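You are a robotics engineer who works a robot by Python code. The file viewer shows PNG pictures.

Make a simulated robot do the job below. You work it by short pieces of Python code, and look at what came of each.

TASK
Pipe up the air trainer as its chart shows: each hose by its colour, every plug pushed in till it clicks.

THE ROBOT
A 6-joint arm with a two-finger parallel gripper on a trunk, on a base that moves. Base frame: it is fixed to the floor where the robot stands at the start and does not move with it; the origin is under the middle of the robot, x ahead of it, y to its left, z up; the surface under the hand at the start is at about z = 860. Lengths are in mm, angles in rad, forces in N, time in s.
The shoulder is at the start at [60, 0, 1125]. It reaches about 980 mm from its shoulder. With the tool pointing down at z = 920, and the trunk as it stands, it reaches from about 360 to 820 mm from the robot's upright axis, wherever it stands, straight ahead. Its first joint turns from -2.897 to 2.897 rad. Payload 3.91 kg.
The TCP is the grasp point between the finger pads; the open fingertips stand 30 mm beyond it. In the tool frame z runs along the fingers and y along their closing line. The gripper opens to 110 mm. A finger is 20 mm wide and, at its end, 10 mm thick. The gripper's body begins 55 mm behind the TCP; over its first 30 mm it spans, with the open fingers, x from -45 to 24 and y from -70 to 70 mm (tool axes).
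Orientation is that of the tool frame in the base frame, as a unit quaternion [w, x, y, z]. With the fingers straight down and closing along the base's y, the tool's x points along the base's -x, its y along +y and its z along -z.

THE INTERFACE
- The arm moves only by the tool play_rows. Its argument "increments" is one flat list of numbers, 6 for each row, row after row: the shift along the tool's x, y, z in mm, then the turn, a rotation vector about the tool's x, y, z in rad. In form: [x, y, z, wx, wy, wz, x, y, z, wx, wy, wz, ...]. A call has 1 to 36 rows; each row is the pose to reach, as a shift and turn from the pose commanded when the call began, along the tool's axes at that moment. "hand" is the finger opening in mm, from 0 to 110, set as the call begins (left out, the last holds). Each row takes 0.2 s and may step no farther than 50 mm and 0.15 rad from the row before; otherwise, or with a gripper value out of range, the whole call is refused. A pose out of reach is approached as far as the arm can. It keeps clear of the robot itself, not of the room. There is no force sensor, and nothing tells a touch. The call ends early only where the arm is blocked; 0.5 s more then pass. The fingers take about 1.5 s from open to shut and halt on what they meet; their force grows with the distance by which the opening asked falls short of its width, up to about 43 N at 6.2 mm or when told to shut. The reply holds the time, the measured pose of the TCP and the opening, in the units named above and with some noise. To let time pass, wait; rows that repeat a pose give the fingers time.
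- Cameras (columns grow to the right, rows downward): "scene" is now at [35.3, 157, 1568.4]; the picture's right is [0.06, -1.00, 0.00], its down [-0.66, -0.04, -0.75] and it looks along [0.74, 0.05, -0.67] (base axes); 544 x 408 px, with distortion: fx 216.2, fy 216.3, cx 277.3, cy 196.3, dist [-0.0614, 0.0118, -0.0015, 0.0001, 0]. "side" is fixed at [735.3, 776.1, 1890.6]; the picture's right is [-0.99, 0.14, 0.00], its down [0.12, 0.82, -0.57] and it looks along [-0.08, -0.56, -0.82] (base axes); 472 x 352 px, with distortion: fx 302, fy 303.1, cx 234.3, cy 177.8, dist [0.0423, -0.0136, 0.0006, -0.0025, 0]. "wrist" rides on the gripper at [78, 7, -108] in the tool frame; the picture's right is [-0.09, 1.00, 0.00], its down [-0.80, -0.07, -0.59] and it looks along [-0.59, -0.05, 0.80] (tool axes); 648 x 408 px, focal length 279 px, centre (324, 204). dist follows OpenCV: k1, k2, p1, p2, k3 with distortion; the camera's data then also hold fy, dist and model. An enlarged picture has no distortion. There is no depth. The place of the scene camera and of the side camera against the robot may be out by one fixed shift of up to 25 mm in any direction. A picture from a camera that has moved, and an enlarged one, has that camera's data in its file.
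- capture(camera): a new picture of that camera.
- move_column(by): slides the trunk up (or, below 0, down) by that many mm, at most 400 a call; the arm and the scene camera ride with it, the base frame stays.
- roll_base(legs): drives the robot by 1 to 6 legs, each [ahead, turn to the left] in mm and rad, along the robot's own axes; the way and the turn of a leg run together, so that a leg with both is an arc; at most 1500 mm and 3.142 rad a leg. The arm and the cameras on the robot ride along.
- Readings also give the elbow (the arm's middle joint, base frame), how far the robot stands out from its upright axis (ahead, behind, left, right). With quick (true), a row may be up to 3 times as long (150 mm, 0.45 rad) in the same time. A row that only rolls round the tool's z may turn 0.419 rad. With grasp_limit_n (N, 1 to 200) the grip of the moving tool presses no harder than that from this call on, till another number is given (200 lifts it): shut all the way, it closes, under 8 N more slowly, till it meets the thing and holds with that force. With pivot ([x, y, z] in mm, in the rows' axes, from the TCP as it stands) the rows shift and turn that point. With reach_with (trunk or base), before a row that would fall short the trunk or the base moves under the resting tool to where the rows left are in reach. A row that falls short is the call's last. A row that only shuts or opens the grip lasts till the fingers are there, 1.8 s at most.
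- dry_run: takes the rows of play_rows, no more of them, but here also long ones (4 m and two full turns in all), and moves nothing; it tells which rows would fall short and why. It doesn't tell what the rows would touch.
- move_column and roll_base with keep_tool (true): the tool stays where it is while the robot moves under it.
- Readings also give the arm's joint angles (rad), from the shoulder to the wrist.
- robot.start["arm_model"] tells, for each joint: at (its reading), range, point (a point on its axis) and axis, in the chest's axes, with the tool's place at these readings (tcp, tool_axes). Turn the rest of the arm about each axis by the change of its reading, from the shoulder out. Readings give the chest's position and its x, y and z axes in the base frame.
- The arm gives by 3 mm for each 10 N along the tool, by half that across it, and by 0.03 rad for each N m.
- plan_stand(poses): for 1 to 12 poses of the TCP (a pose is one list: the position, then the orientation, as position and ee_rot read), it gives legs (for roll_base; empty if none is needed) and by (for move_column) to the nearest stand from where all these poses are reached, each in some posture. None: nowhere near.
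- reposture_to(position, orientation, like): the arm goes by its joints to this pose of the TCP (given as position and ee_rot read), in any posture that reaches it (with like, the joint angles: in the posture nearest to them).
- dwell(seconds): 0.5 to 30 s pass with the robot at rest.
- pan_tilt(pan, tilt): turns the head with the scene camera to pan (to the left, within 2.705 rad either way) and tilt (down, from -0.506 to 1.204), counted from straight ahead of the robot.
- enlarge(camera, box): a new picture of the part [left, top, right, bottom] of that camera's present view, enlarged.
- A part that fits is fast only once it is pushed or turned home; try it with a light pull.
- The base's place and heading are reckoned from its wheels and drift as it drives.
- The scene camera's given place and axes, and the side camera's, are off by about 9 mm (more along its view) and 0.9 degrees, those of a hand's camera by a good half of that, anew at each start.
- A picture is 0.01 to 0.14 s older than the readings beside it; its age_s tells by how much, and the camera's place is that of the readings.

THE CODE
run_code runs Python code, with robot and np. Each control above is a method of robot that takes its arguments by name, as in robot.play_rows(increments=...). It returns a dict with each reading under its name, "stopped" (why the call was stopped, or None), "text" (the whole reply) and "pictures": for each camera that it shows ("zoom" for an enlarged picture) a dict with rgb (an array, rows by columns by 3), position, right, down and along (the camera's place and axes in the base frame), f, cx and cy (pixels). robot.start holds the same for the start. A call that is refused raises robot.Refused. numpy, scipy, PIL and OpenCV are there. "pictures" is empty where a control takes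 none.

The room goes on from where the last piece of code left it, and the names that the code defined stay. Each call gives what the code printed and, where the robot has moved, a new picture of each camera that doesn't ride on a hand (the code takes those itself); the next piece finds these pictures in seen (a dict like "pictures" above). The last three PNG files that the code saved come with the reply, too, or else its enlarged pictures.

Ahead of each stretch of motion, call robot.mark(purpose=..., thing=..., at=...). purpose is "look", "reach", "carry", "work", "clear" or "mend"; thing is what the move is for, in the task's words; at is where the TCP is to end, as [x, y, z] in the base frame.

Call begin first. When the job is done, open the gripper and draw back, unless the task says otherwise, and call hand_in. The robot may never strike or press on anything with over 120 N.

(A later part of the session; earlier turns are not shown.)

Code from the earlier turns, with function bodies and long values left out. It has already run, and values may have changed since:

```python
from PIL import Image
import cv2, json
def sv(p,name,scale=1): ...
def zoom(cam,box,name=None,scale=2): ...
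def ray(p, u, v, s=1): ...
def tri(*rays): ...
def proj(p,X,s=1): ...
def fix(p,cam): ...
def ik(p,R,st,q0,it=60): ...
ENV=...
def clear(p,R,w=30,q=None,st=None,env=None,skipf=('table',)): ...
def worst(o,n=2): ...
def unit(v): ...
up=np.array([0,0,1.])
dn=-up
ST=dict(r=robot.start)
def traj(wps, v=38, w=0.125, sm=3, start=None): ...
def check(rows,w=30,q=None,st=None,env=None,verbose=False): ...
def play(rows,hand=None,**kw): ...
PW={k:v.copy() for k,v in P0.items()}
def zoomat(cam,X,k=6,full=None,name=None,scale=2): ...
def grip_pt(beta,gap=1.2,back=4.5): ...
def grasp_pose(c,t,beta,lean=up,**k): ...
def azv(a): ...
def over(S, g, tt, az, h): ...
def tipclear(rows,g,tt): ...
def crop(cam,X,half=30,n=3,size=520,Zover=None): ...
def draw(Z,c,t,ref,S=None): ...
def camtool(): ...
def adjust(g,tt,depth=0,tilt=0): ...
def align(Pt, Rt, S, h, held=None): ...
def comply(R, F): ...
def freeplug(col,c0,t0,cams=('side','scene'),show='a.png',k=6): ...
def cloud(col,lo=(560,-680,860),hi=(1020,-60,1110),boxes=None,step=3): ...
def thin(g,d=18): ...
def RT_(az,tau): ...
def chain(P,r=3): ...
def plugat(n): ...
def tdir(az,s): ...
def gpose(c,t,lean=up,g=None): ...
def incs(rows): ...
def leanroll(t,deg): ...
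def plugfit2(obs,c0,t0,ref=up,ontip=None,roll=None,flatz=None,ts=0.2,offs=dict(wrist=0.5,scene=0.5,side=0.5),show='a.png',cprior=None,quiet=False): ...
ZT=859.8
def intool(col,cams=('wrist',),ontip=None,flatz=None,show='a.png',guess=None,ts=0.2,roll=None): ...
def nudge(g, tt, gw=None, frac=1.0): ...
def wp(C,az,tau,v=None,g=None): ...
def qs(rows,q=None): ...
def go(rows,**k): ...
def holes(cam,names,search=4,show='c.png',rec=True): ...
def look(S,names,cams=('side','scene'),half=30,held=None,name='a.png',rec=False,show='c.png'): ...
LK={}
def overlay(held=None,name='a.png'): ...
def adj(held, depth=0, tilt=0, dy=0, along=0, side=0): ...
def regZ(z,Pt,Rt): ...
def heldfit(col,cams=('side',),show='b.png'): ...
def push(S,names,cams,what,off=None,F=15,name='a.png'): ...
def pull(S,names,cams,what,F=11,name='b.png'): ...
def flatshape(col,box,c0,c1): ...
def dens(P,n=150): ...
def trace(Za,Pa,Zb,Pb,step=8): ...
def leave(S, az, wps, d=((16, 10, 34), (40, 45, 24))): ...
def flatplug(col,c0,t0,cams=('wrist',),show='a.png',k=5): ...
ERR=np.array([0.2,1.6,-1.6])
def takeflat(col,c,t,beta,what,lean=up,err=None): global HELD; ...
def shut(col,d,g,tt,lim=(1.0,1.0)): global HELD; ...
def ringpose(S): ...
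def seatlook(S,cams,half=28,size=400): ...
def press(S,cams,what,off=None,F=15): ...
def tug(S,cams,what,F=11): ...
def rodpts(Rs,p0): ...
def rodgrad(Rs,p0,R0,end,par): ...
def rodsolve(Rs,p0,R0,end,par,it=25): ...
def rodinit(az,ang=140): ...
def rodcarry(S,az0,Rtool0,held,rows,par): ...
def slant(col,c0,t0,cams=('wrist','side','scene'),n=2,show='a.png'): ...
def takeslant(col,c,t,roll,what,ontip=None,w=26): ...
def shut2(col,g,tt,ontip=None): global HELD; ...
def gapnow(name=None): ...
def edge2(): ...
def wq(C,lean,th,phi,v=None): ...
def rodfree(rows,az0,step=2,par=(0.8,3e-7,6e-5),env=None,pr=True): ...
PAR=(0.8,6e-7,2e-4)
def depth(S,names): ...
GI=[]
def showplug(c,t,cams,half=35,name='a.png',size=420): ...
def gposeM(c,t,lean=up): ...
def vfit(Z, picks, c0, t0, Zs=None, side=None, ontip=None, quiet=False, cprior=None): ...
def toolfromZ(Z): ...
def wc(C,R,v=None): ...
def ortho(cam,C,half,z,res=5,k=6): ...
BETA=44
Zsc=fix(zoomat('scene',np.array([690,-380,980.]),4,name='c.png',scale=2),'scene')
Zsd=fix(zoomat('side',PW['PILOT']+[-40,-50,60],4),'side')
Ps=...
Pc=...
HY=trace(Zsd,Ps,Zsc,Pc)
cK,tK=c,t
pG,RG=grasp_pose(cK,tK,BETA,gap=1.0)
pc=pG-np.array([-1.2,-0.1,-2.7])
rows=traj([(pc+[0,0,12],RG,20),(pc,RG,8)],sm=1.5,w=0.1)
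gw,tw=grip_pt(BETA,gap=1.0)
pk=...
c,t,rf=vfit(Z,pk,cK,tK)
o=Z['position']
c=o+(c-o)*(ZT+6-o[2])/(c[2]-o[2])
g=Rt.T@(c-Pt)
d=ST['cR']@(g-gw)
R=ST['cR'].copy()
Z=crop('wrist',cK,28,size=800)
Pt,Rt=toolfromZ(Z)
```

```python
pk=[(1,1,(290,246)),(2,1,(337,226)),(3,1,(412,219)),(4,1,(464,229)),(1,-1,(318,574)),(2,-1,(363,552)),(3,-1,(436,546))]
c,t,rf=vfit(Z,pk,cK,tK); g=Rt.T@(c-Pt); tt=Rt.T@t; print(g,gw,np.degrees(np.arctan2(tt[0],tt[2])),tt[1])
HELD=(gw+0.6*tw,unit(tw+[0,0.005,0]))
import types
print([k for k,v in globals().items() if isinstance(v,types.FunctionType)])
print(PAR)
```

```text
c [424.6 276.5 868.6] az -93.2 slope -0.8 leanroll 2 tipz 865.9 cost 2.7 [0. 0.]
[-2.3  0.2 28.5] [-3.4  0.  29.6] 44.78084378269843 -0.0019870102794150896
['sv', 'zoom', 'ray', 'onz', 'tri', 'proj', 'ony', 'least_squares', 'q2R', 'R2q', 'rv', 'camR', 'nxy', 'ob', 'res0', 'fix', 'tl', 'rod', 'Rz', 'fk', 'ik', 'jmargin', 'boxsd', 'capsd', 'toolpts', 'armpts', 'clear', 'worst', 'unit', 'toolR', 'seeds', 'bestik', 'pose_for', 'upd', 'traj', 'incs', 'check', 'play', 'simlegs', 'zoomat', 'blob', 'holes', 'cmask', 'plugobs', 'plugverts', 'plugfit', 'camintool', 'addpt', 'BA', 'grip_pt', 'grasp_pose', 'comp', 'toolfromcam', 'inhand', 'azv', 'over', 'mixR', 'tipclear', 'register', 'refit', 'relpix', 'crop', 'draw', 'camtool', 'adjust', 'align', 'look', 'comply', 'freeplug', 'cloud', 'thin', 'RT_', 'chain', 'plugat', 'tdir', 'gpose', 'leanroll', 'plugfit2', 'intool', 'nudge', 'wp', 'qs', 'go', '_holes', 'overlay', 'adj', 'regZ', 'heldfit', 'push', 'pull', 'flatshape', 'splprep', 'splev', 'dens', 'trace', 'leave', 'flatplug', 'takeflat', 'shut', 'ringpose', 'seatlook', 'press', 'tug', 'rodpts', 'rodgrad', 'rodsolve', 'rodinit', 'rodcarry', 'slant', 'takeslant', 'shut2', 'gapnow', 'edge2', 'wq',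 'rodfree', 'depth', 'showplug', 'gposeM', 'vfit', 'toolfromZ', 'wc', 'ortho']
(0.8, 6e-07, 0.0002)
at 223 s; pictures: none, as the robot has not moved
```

```python
S=PW['IN']; env={k:v for k,v in ENV.items()}
for az in (75,85,95,105):
    p,R=over(S,*HELD,az,-13.7); q,ok=ik(p,R,ST['st'],np.array([-0.4,0.8,2.1,-1.1,0.9,2.9])); print(az,ok,np.round(q,2).tolist(),worst(clear(p,R,11,q,ST['st'],env),5))
az=92; pE,RE=over(S,*HELD,az,8); pE=pE-ERR; R0=ST['cR'].copy(); C0=ST['cp']+R0@HELD[0]; CE=pE+RE@HELD[0]
wps=[wc(C0+[0,0,22],R0,18),wp([427,268,990],-94,-25,40),wp([435,240,1130],-100,0,44),wp([480,170,1215],-125,12,44),wp([590,40,1250],-170,20,44),
     wq([700,-120,1235],140,22,0,44),wq([755,-215,1160],112,22,-2,40),wq([755,-232,1078],104,22,-2,30),wq([700,-238,1000],98,13,-2,28),wq(CE+[8,0,18],az,3,-2,22),(pE,RE,11)]
rows=traj(wps,sm=2.5,w=0.135); check(rows,11,env=env); Q=qs(rows); print(Q[::3].round(2).tolist()); print(tipclear(rows,*HELD))
out=rodfree(rows[6:],86,step=2,par=PAR,env=env)
```

```text
75 True [-0.5, 0.87, 1.93, -0.74, 1.0, 2.8] [('button', 5), ('btn', 26), ('supply', 37), ('plate', 38), ('valve', 58)]
85 True [-0.53, 0.84, 2.01, -0.88, 0.93, 2.81] [('button', 5), ('btn', 27), ('supply', 38), ('plate', 38), ('valve', 59)]
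95 True [-0.56, 0.81, 2.09, -1.05, 0.86, 2.85] [('button', 5), ('btn', 25), ('supply', 37), ('plate', 38), ('chart', 60)]
105 True [-0.57, 0.79, 2.18, -1.24, 0.81, 2.91] [('button', 5), ('btn', 23), ('supply', 36), ('plate', 38), ('chart', 40)]
rows 41 joint margin 0.21 max dq 0.17 q end [-0.55, 0.76, 2.08, -0.97, 0.91, 2.79] [('button', (28, 40)), ('btn', (38, 40)), ('table', (46, 0)), ('supply', (56, 40))]
[[-1.42, 1.38, 0.83, -0.17, 1.72, -0.19], [-1.4, 1.08, 1.17, -0.14, 1.48, -0.19], [-1.35, 0.64, 1.58, -0.06, 1.13, -0.21], [-1.26, 0.31, 1.81, -0.0, 0.95, -0.12], [-1.14, 0.11, 1.92, -0.05, 0.89, 0.16], [-1.01, 0.04, 1.97, -0.16, 0.87, 0.48], [-0.88, 0.03, 1.97, -0.3, 0.91, 0.81], [-0.77, 0.12, 1.89, -0.47, 1.05, 1.11], [-0.64, 0.27, 1.78, -0.58, 1.2, 1.37], [-0.5, 0.5, 1.65, -0.65, 1.31, 1.62], [-0.46, 0.66, 1.64, -0.67, 1.29, 1.82], [-0.48, 0.71, 1.82, -0.75, 1.13, 2.15], [-0.52, 0.73, 2.0, -0.86, 0.99, 2.53], [-0.54, 0.76, 2.08, -0.96, 0.91, 2.78]]
{'table': 8, 'button': 10, 'btn': 23}
0 plug [ 431.  254. 1061.] free tip [456. 454. 827.] [('cap', 147), ('p1', 207)] hand 59
2 plug [ 441.  231. 1135.] free tip [469. 348. 879.] [('cap', 75), ('p1', 182)] hand 60
4 plug [ 464.  195. 1185.] free tip [517. 303. 937.] [('cap', 55), ('p1', 133)] hand 60
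6 plug [ 494.  154. 1218.] free tip [572. 246. 976.] [('cap', 96), ('p1', 98)] hand 60
8 plug [ 531.  111. 1231.] free tip [629. 181. 992.] [('p1', 116), ('joy', 127)] hand 60
10 plug [ 567.   68. 1243.] free tip [ 681.  109. 1007.] [('joy', 74), ('press2', 160)] hand 61
12 plug [ 604.   21. 1247.] free tip [ 723.   39. 1014.] [('joy', 78), ('press2', 98)] hand 61
14 plug [ 639.  -29. 1243.] free tip [ 759.  -19. 1010.] [('press2', 66), ('press', 76)] hand 60
16 plug [ 672.  -78. 1239.] free tip [ 793.  -75. 1006.] [('press2', 75), ('press', 86)] hand 60
18 plug [ 704. -128. 1225.] free tip [ 825. -130.  993.] [('supply', 108), ('press2', 114)] hand 59
20 plug [ 735. -180. 1188.] free tip [ 855. -184.  956.] [('supply', 109), ('plate', 109)] hand 58
22 plug [ 754. -217. 1141.] free tip [ 874. -222.  909.] [('plate', 98), ('supply', 120)] hand 57
24 plug [ 751. -230. 1086.] free tip [ 871. -235.  855.] [('plate', 87), ('hyel', 113)] hand 55
26 plug [ 727. -235. 1038.] free tip [ 928. -247.  865.] [('wallB', 73), ('hyel', 83)] hand 53
28 plug [ 695. -238.  998.] free tip [ 926. -262.  845.] [('hyel', 68), ('wallB', 74)] hand 54
30 plug [ 663. -239.  968.] free tip [ 917. -292.  866.] [('hyel', 53), ('btn', 80)] hand 50
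32 plug [ 644. -239.  946.] free tip [ 902. -269.  862.] [('hyel', 48), ('btn', 56)] hand 47
34 plug [ 641. -239.  938.] free tip [ 901. -270.  862.] [('hyel', 46), ('btn', 49)] hand 47
34 plug [ 641. -239.  938.] free tip [ 901. -274.  862.] [('hyel', 44), ('btn', 49)] hand 48
at 223 s; pictures: none, as the robot has not moved
```

```python
wps=[wc(C0+[0,0,22],R0,18),wp([421,268,990],-94,-25,40),wp([415,240,1135],-98,0,44),wp([465,170,1220],-123,12,44),wp([590,40,1250],-170,20,44),
     wq([700,-120,1235],140,22,0,44),wq([752,-212,1165],113,22,-2,38),wq([755,-228,1115],107,22,-2,24)]
rows=traj(wps,sm=2.5,w=0.135); check(rows,11,env=env)
robot.mark(purpose='carry',thing='black hose plug to IN',at=(pE+ERR).round().tolist()); go(rows)
zoomat('side',np.array([790,-220,980.]),2.5,name='a.png',scale=2); zoomat('scene',np.array([790,-220,980.]),3,name='b.png',scale=2);
```

```text
rows 32 joint margin 0.29 max dq 0.17 q end [-0.46, 0.62, 1.62, -0.67, 1.32, 1.75] [('table', (46, 0)), ('cap', (72, 0)), ('hyel', (125, 31)), ('p1', (163, 0))]
t 230.1 pos [ 755.4 -202.8 1135.5] err [-0.7  3.4 -0.4] rot err deg [0.18, -0.04, 0.3] grip 11.2 q [-0.46, 0.62, 1.62, -0.66, 1.31, 1.75]
at 231 s; pictures: scene, side, a.png, b.png
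```

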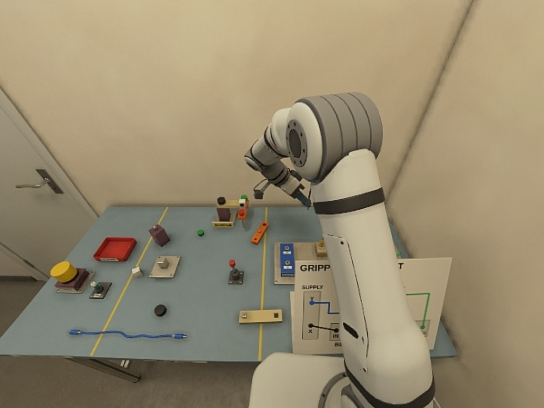

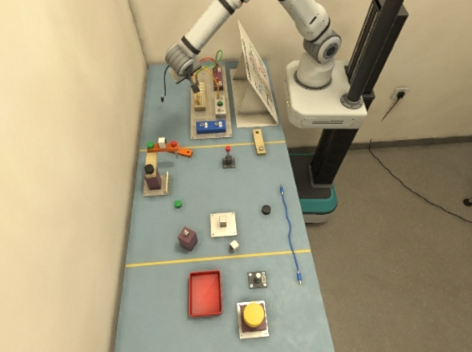

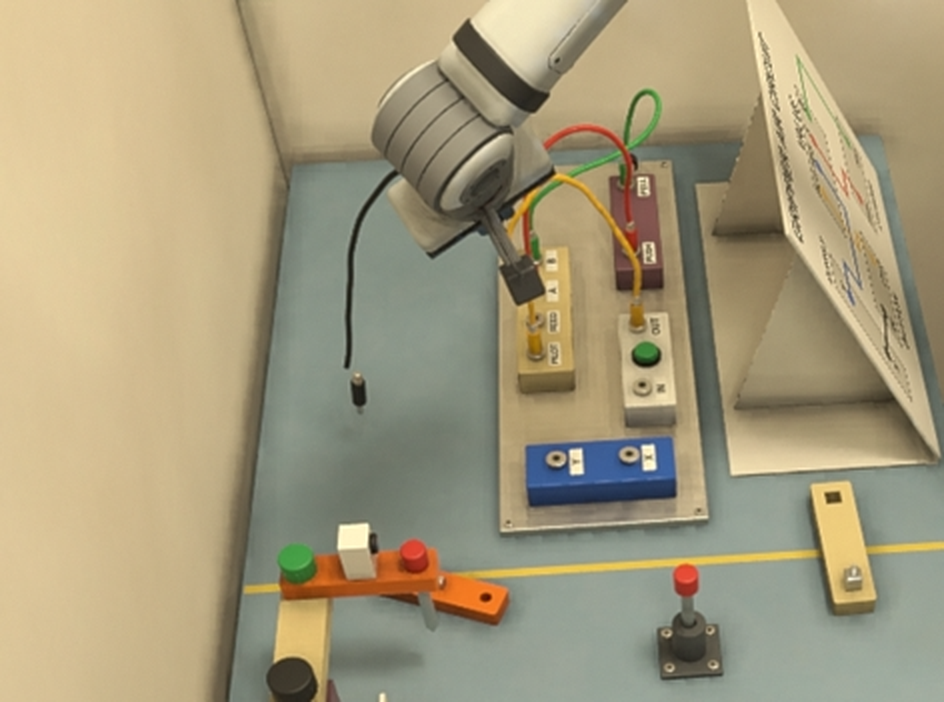

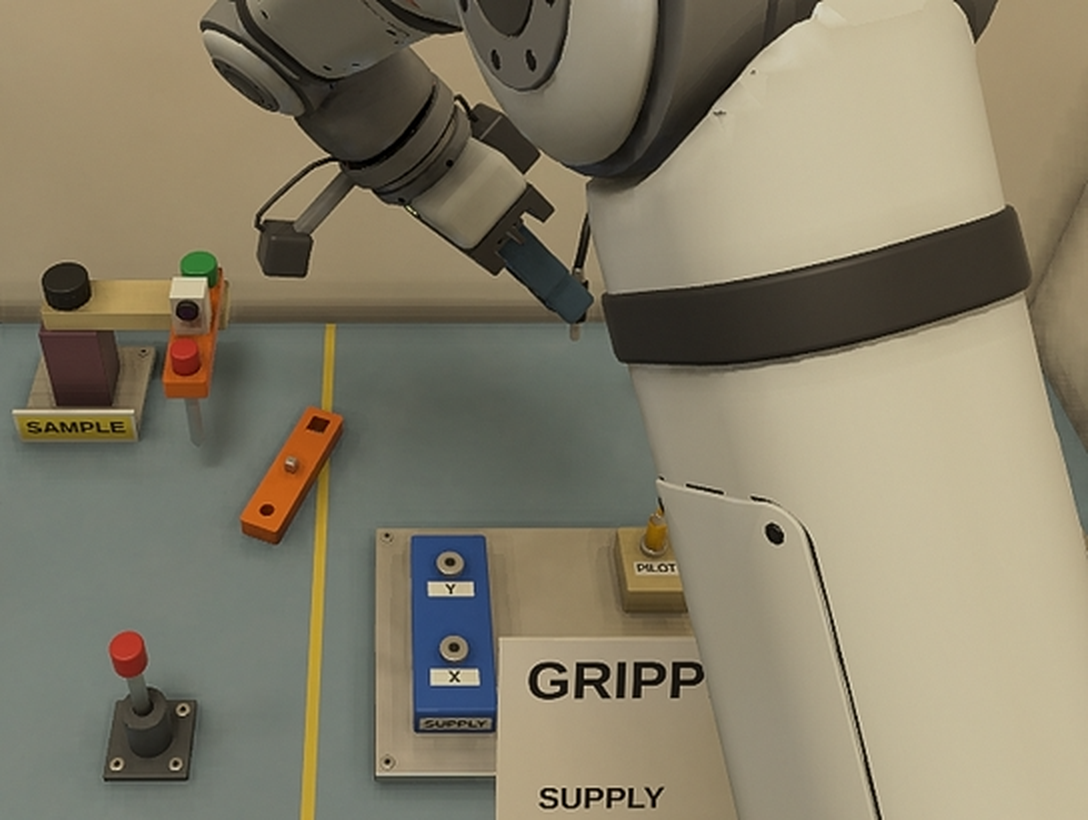

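```python
ims=[]
for i in range(4):
    z=zoom('side',[140,70,190,115]); ims.append(z['rgb']); print(z.get('age_s'))
Image.fromarray(np.hstack(ims)).save('a.png')
w=robot.capture(camera='wrist')['pictures']['wrist']; sv(w,'w.png',2)
```

```text
0.122
0.068
0.061
0.075
at 234 s; pictures: a.png, w.png
```

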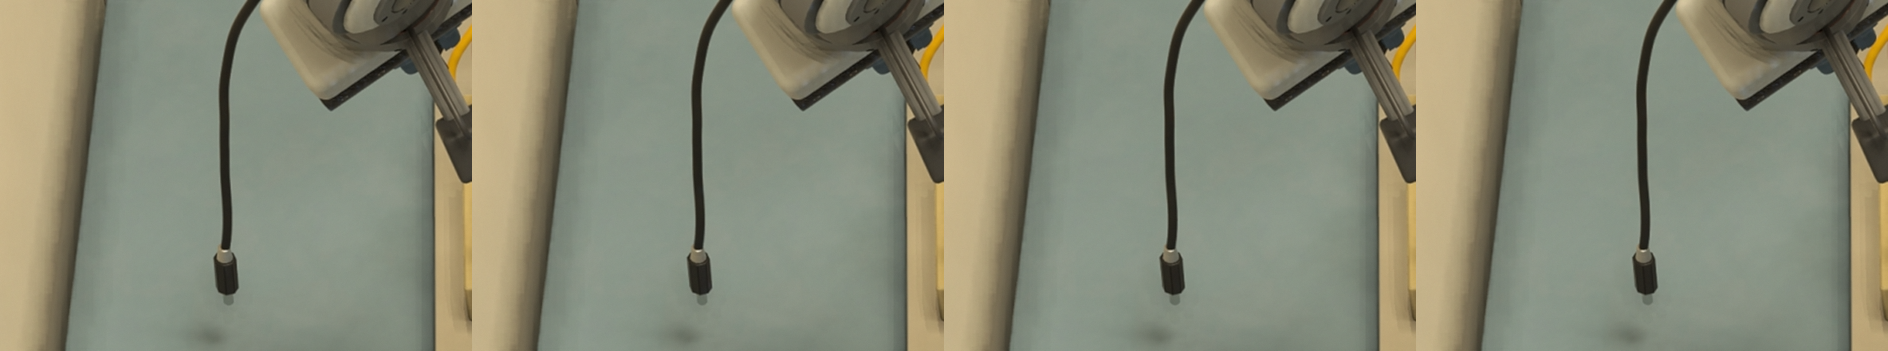

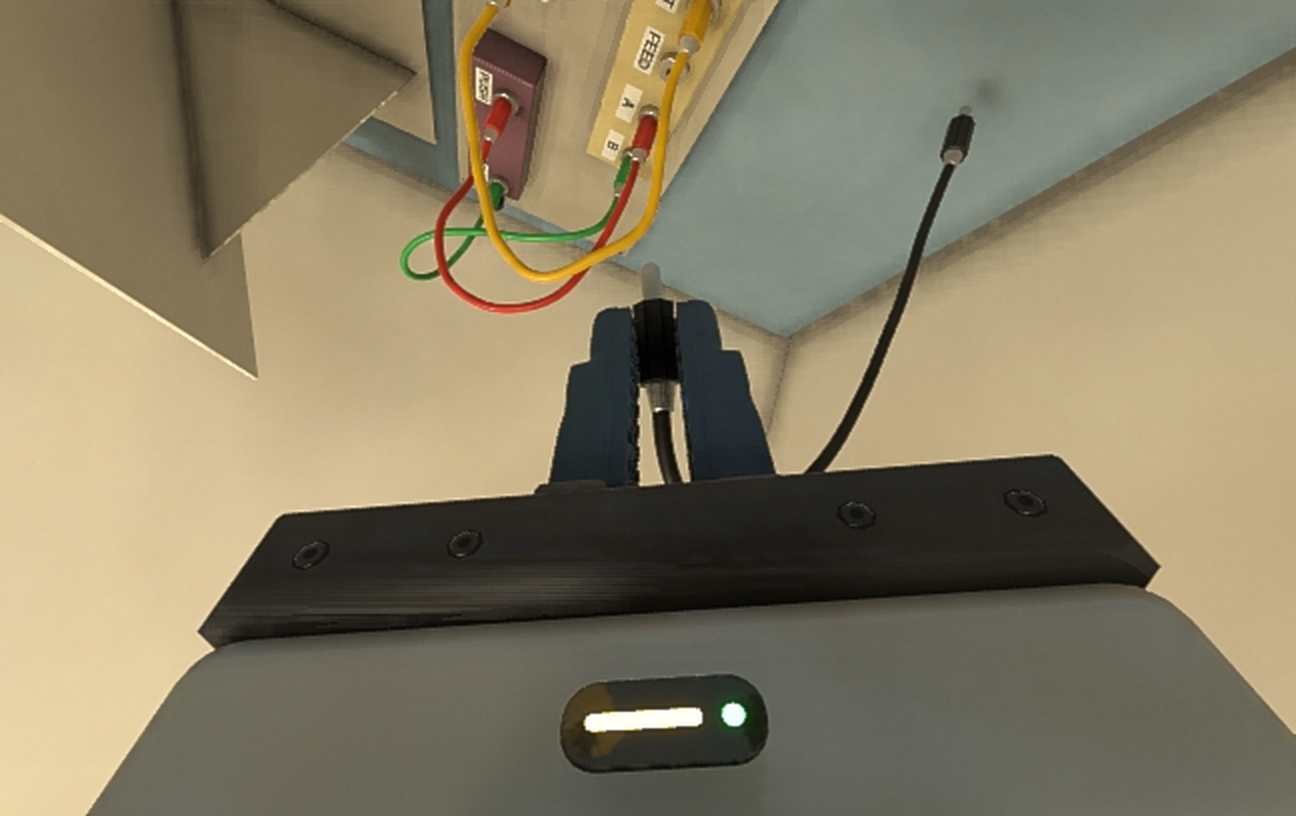

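```python
z=zoom('side',[140,70,190,115]); Xf=tri(ray(fix(w,'wrist'),965/2,108/2),ray(fix(z,'side'),228,303)); print(Xf, ST['cp']+ST['cR']@HELD[0])
Cn=ST['cp']+ST['cR']@HELD[0]; zt=Cn[2]-(Xf[0][2]-ZT)
wps=[wq([752,-228,zt-4],104,22,-2,26),wq([700,-236,1000],98,13,-2,26),wq(CE+[8,0,18],az,3,-2,22),(pE,RE,11)]
rows=traj(wps,sm=2,w=0.12); check(rows,11,env=env); print(tipclear(rows,*HELD))
```

```text
(array([ 891.7, -297.5,  882.2]), [0.9, 0.9]) [ 755. -228. 1115.]
rows 12 joint margin 0.21 max dq 0.13 q end [-0.55, 0.76, 2.09, -0.97, 0.91, 2.79] [('button', (28, 11)), ('btn', (38, 11)), ('supply', (56, 11)), ('plate', (61, 11))]
{'button': 10, 'btn': 23}
at 235 s; pictures: 950_zoom.png
```

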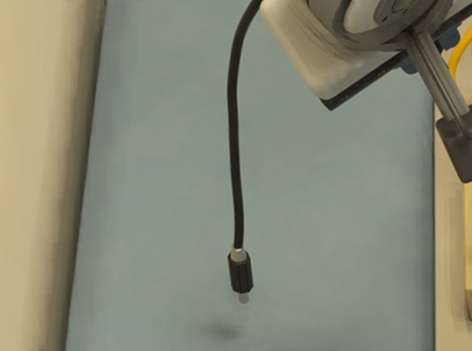

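```python
wps=[wq([750,-205,Cn[2]-8],106,22,8,12),wq([742,-200,zt-6],104,22,12,14),wq([692,-222,1005],98,14,14,26),wq(CE+[8,2,18],az,3,12,22),(pE,RE,11)]
rows=traj(wps,sm=2,w=0.12); check(rows,11,env=env); print(tipclear(rows,*HELD))
go(rows)
w=robot.capture(camera='wrist')['pictures']['wrist']; sv(w,'w.png',2)
Pt,Rt=look(S,['IN','FEED'],cams=('side','scene'),half=25)
zoomat('side',np.array([790,-220,940.]),2.5,name='c.png',scale=2);
```

```text
rows 15 joint margin 0.21 max dq 0.12 q end [-0.55, 0.76, 2.09, -0.97, 0.91, 2.79] [('button', (28, 14)), ('btn', (38, 14)), ('supply', (56, 14)), ('plate', (61, 14))]
{'button': 10, 'btn': 23}
t 238.3 pos [ 639.2 -212.9  955.2] err [-0.6  3.3 -2.1] rot err deg [-0.02, 0.01, 0.18] grip 11.2 q [-0.55, 0.77, 2.09, -0.97, 0.9, 2.8]
IN off [-0.4 -3.8] dia [3.3 7. ] exp [3.3 7. ] ok
FEED off [ 1.1 -5.7] dia [1.9 7.3] exp [1.9 7.5] ok
registered tool [ 639.2 -213.6  954.8] cmd [ 639.8 -216.2  957.3] read [ 639.2 -212.9  955.2] cost 2.0
tip - socket [-0.8  1.2  7. ] axis [0.003, 0.003, -1.0]
at 240 s; pictures: scene, side, w.png, a.png, c.png
```

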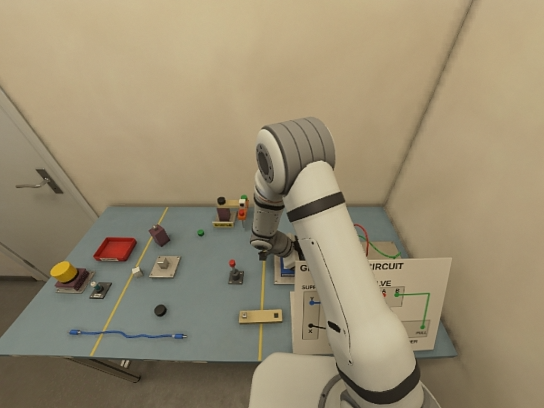

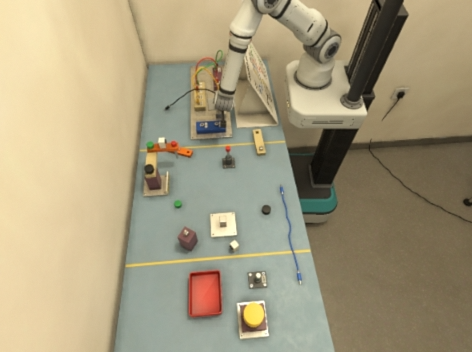

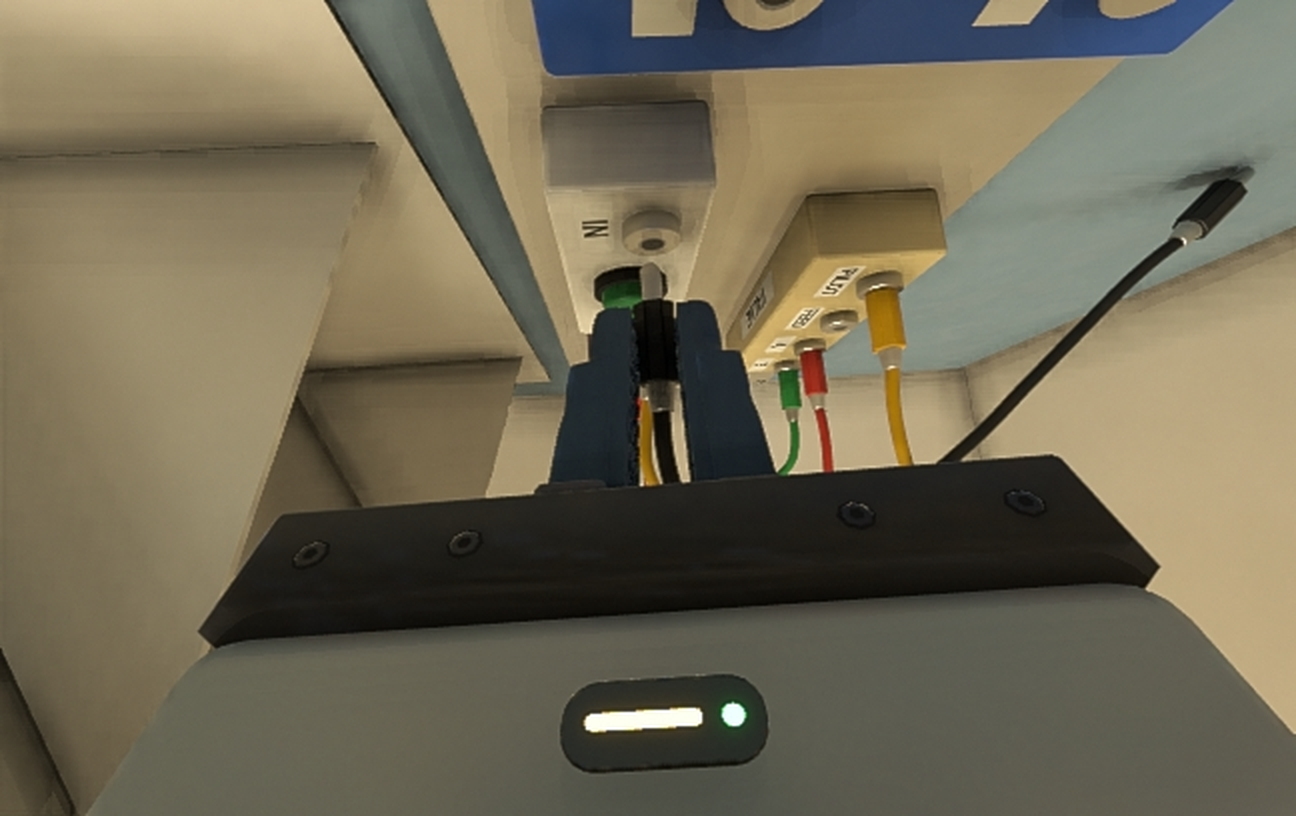

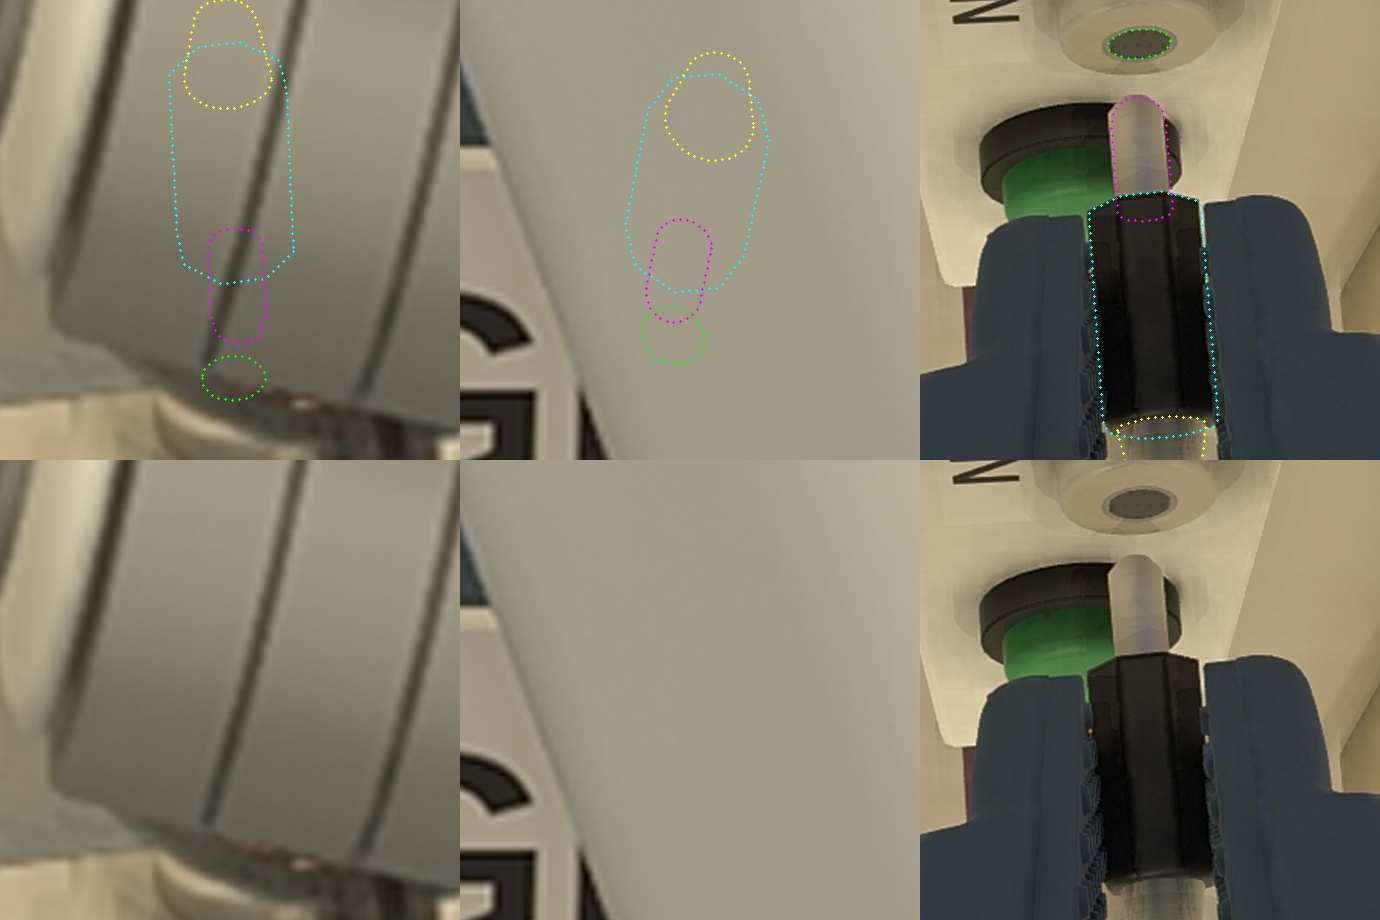

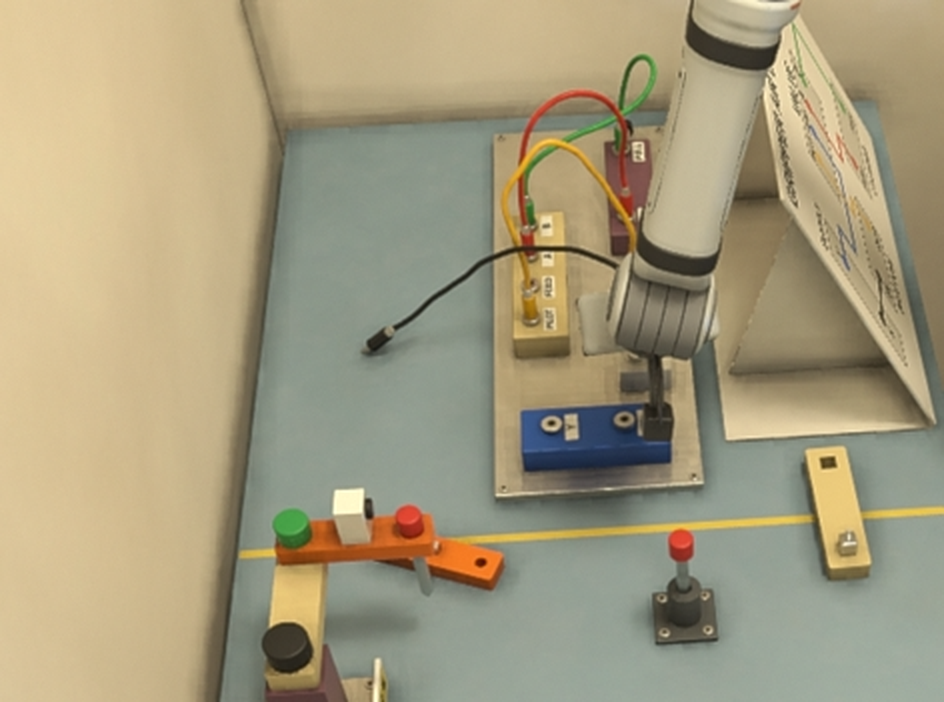

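```python
HELD=(HELD[0]+0.5*np.array([0.72,0,-0.69]),HELD[1])
dz=press(S,(),'black hose plug into IN',F=26); print(depth(S,['FEED']) if False else '')
sv(zoom('wrist',[275,100,385,170]),'b.png',2)
```

```text
t 241.5 pos [ 639.8 -214.5  935.7] err [-0.9  5.3  4.9] rot err deg [-0.38, -0.15, 0.24] grip 11.2 q [-0.55, 0.82, 2.07, -1.0, 0.89, 2.83]
tool z read 935.7, seated would be 933.8
at 242 s; pictures: scene, side, a.png, b.png
```

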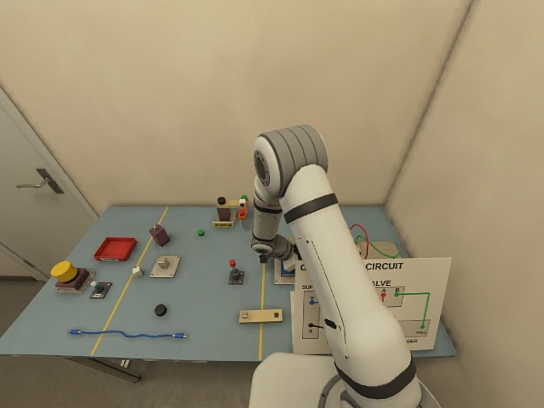

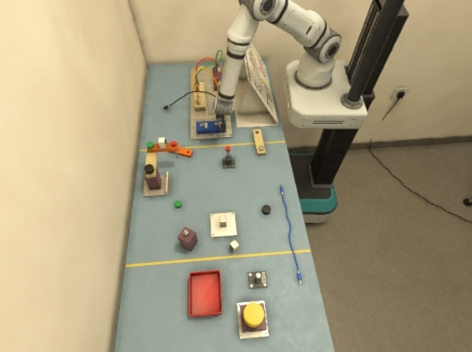

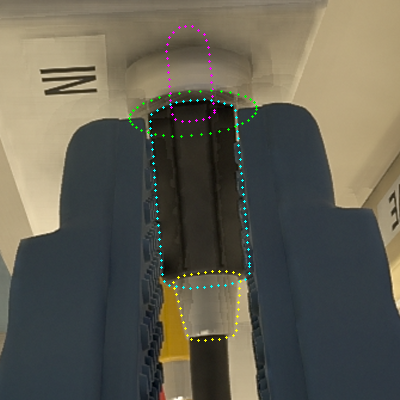

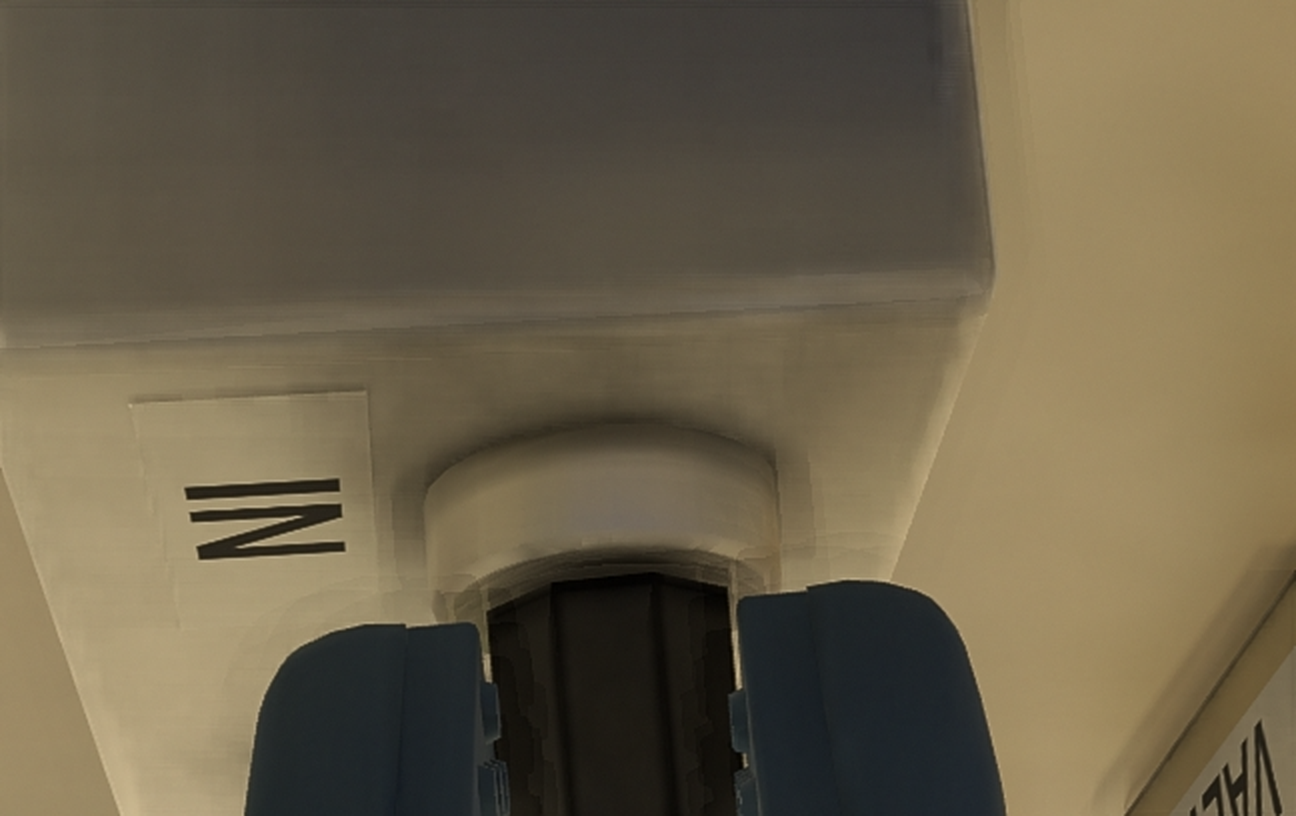

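```python
def seat2(S,gaps=(0,1.2),half=14,size=560):
    g,tt=HELD; Rt=ST['R']; out=[]; an=np.linspace(0,2*np.pi,70)[:,None]; circ=np.cos(an)*[1,0,0]+np.sin(an)*[0,1,0]
    for i,gp in enumerate(gaps):
        Pt=S+[0,0,-13.7+gp]-Rt@(g+25*tt); Z=crop('wrist',S+[0,0,gp],half,size=size,Zover=(Pt,Rt)); a=Z['rgb'].astype(float); Z['rgb']=(255*(a/a.max())**0.9).astype(np.uint8)
        if i==0: out.append(Z['rgb'].copy())
        im=draw(Z,S+[0,0,11.3+gp],dn,Rt[:,0])
        for h in (-0.6,-6.6):
            for u,v in proj(Z,S+[0,0,h]+9*circ): cv2.circle(im,(int(round(u)),int(round(v))),1,(0,255,0),-1)
        out.append(im)
    return np.hstack(out)
Image.fromarray(seat2(S)).save('a.png')
```

```text
at 242 s; pictures: a.png
```

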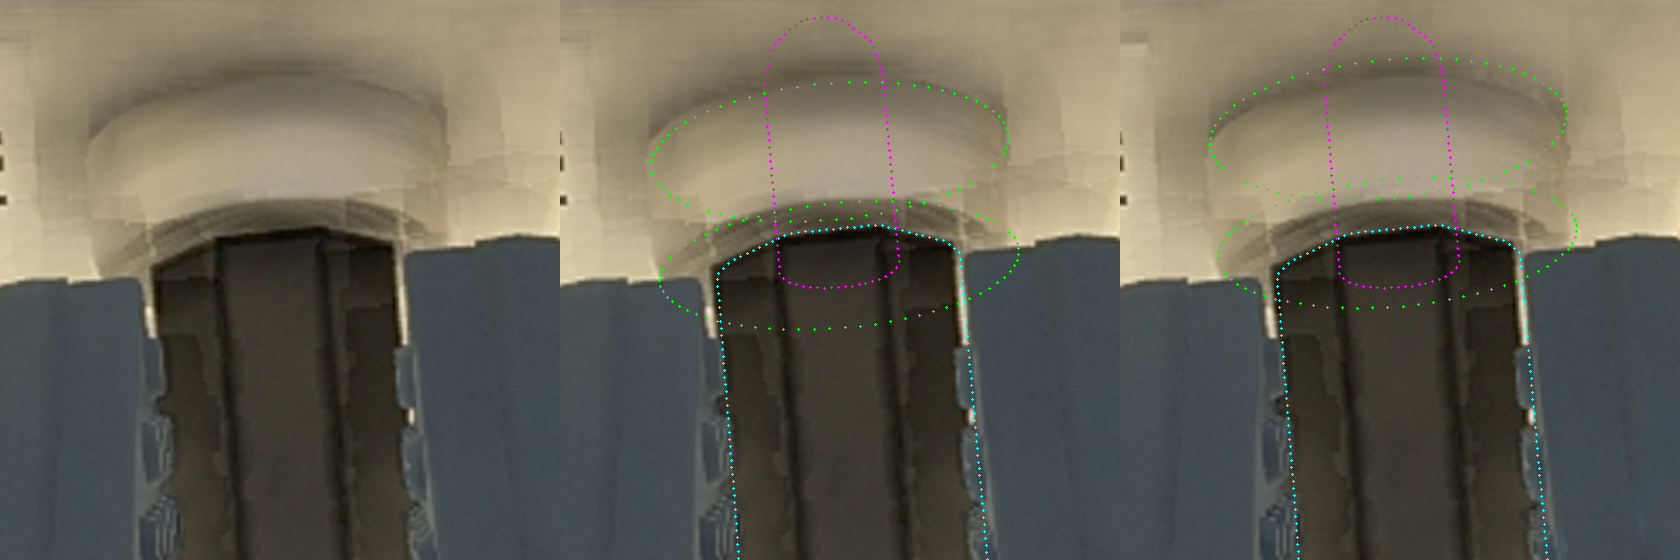

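```python
z=zoom('wrist',[285,112,375,169]); GI.append(z['rgb'][:,170:450]); print(len(GI))
def nrm(a): a=a.astype(float); return (255*(a/a.max())**0.9).astype(np.uint8)
sel=GI[-8:-3]+GI[-1:]
Image.fromarray(np.hstack([nrm(a) for a in sel])).save('a.png')
```

```text
11
at 242 s; pictures: a.png
```

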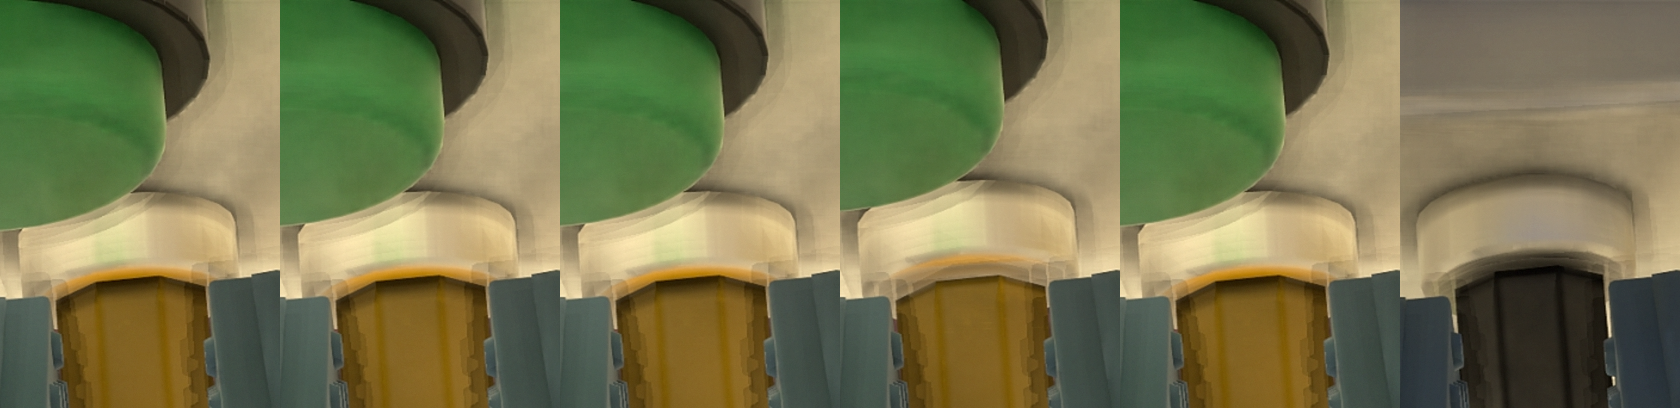

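```python
R1=ST['cR'].copy(); robot.mark(purpose='work',thing='black hose plug into IN',at=(LK['neutral']+ERR).round().tolist())
play(traj([(LK['neutral']+comply(R1,34)+[0,0.3,-0.5],R1,2)],sm=1))
z=zoom('wrist',[285,112,375,169]); GI.append(z['rgb'][:,170:450])
Image.fromarray(np.hstack([nrm(a) for a in [GI[7]]+GI[-2:]])).resize((1680,816),Image.LANCZOS).save('a.png')
```

```text
t 242.3 pos [ 639.8 -214.5  935.4] err [-0.9  5.6  7. ] rot err deg [-0.89, -0.16, 0.24] grip 11.2 q [-0.55, 0.83, 2.06, -1.0, 0.9, 2.84]
at 242 s; pictures: scene, side, a.png
```

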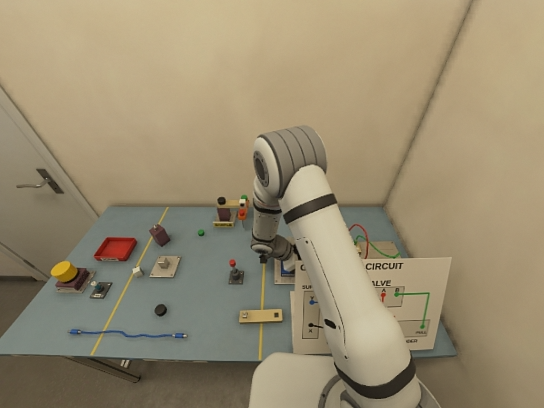

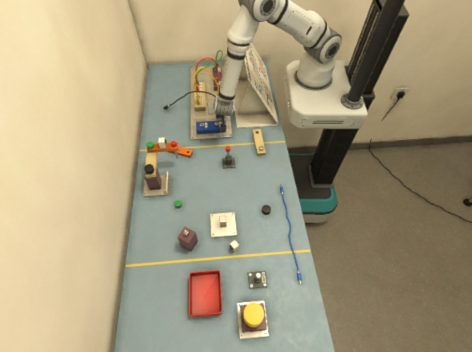

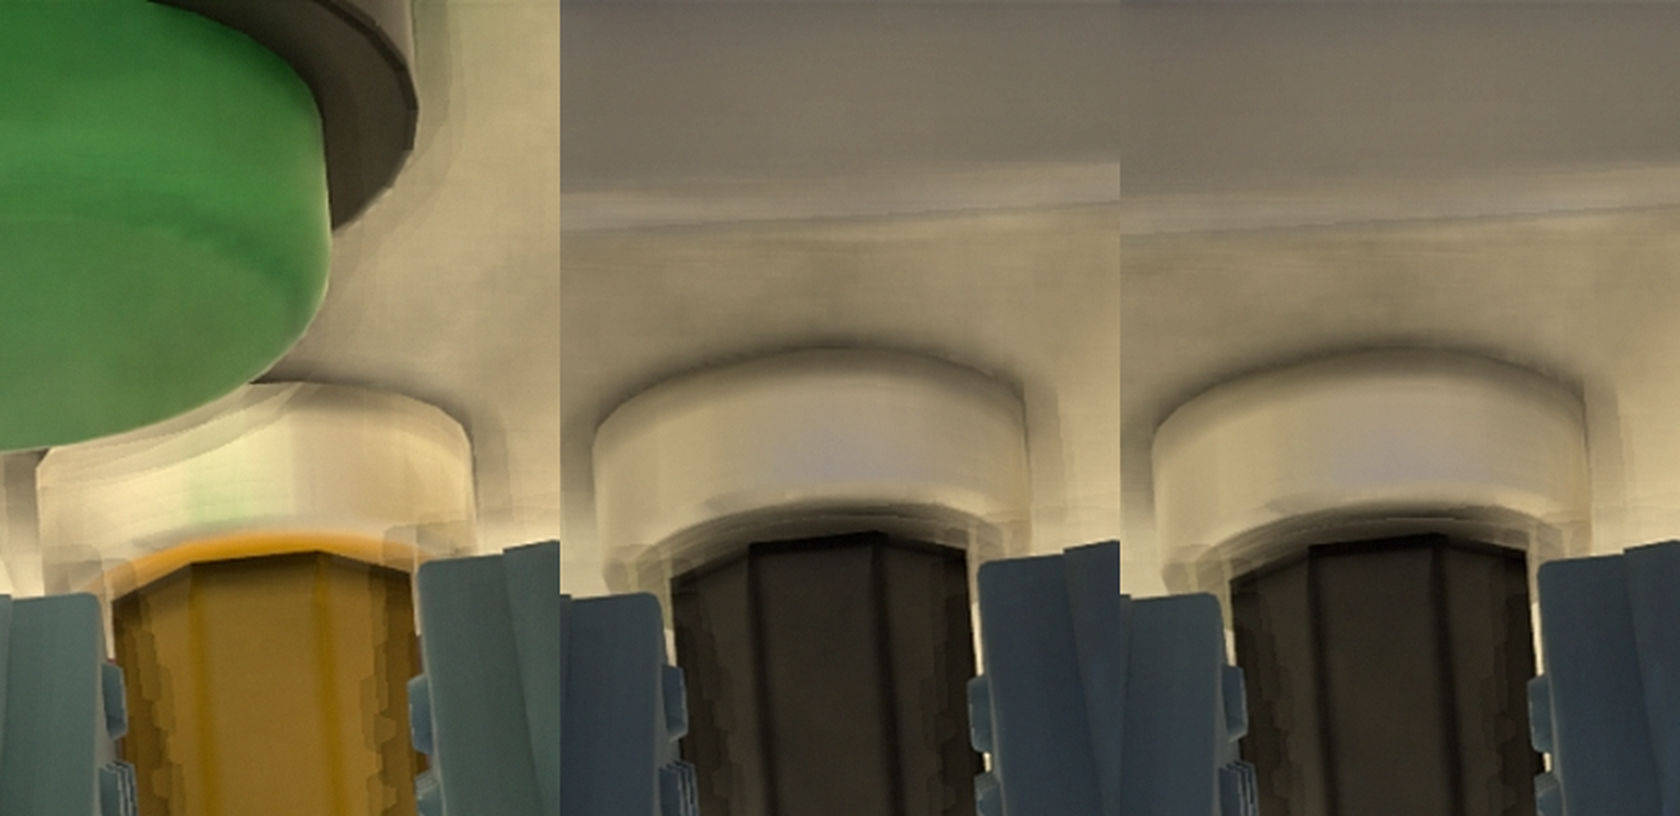

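```python
LK['neutral']=LK['neutral']+[0,-0.3,0.8]
dz=tug(S,(),'black hose plug in IN',F=6)
z=zoom('wrist',[285,112,375,169]); GI.append(z['rgb'][:,170:450])
Image.fromarray(np.hstack([nrm(a) for a in GI[-3:]])).resize((1680,816),Image.LANCZOS).save('a.png')
w=robot.capture(camera='wrist')['pictures']['wrist']; sv(w,'w.png',2)
```

```text
t 243.5 pos [ 640.5 -216.2  935.4] err [-0.1  1.5 -3.4] rot err deg [0.2, 0.09, 0.15] grip 11.2 q [-0.55, 0.81, 2.08, -1.0, 0.88, 2.83]
tool z read 935.4, seated would be 934.1
at 244 s; pictures: scene, side, a.png, w.png
```

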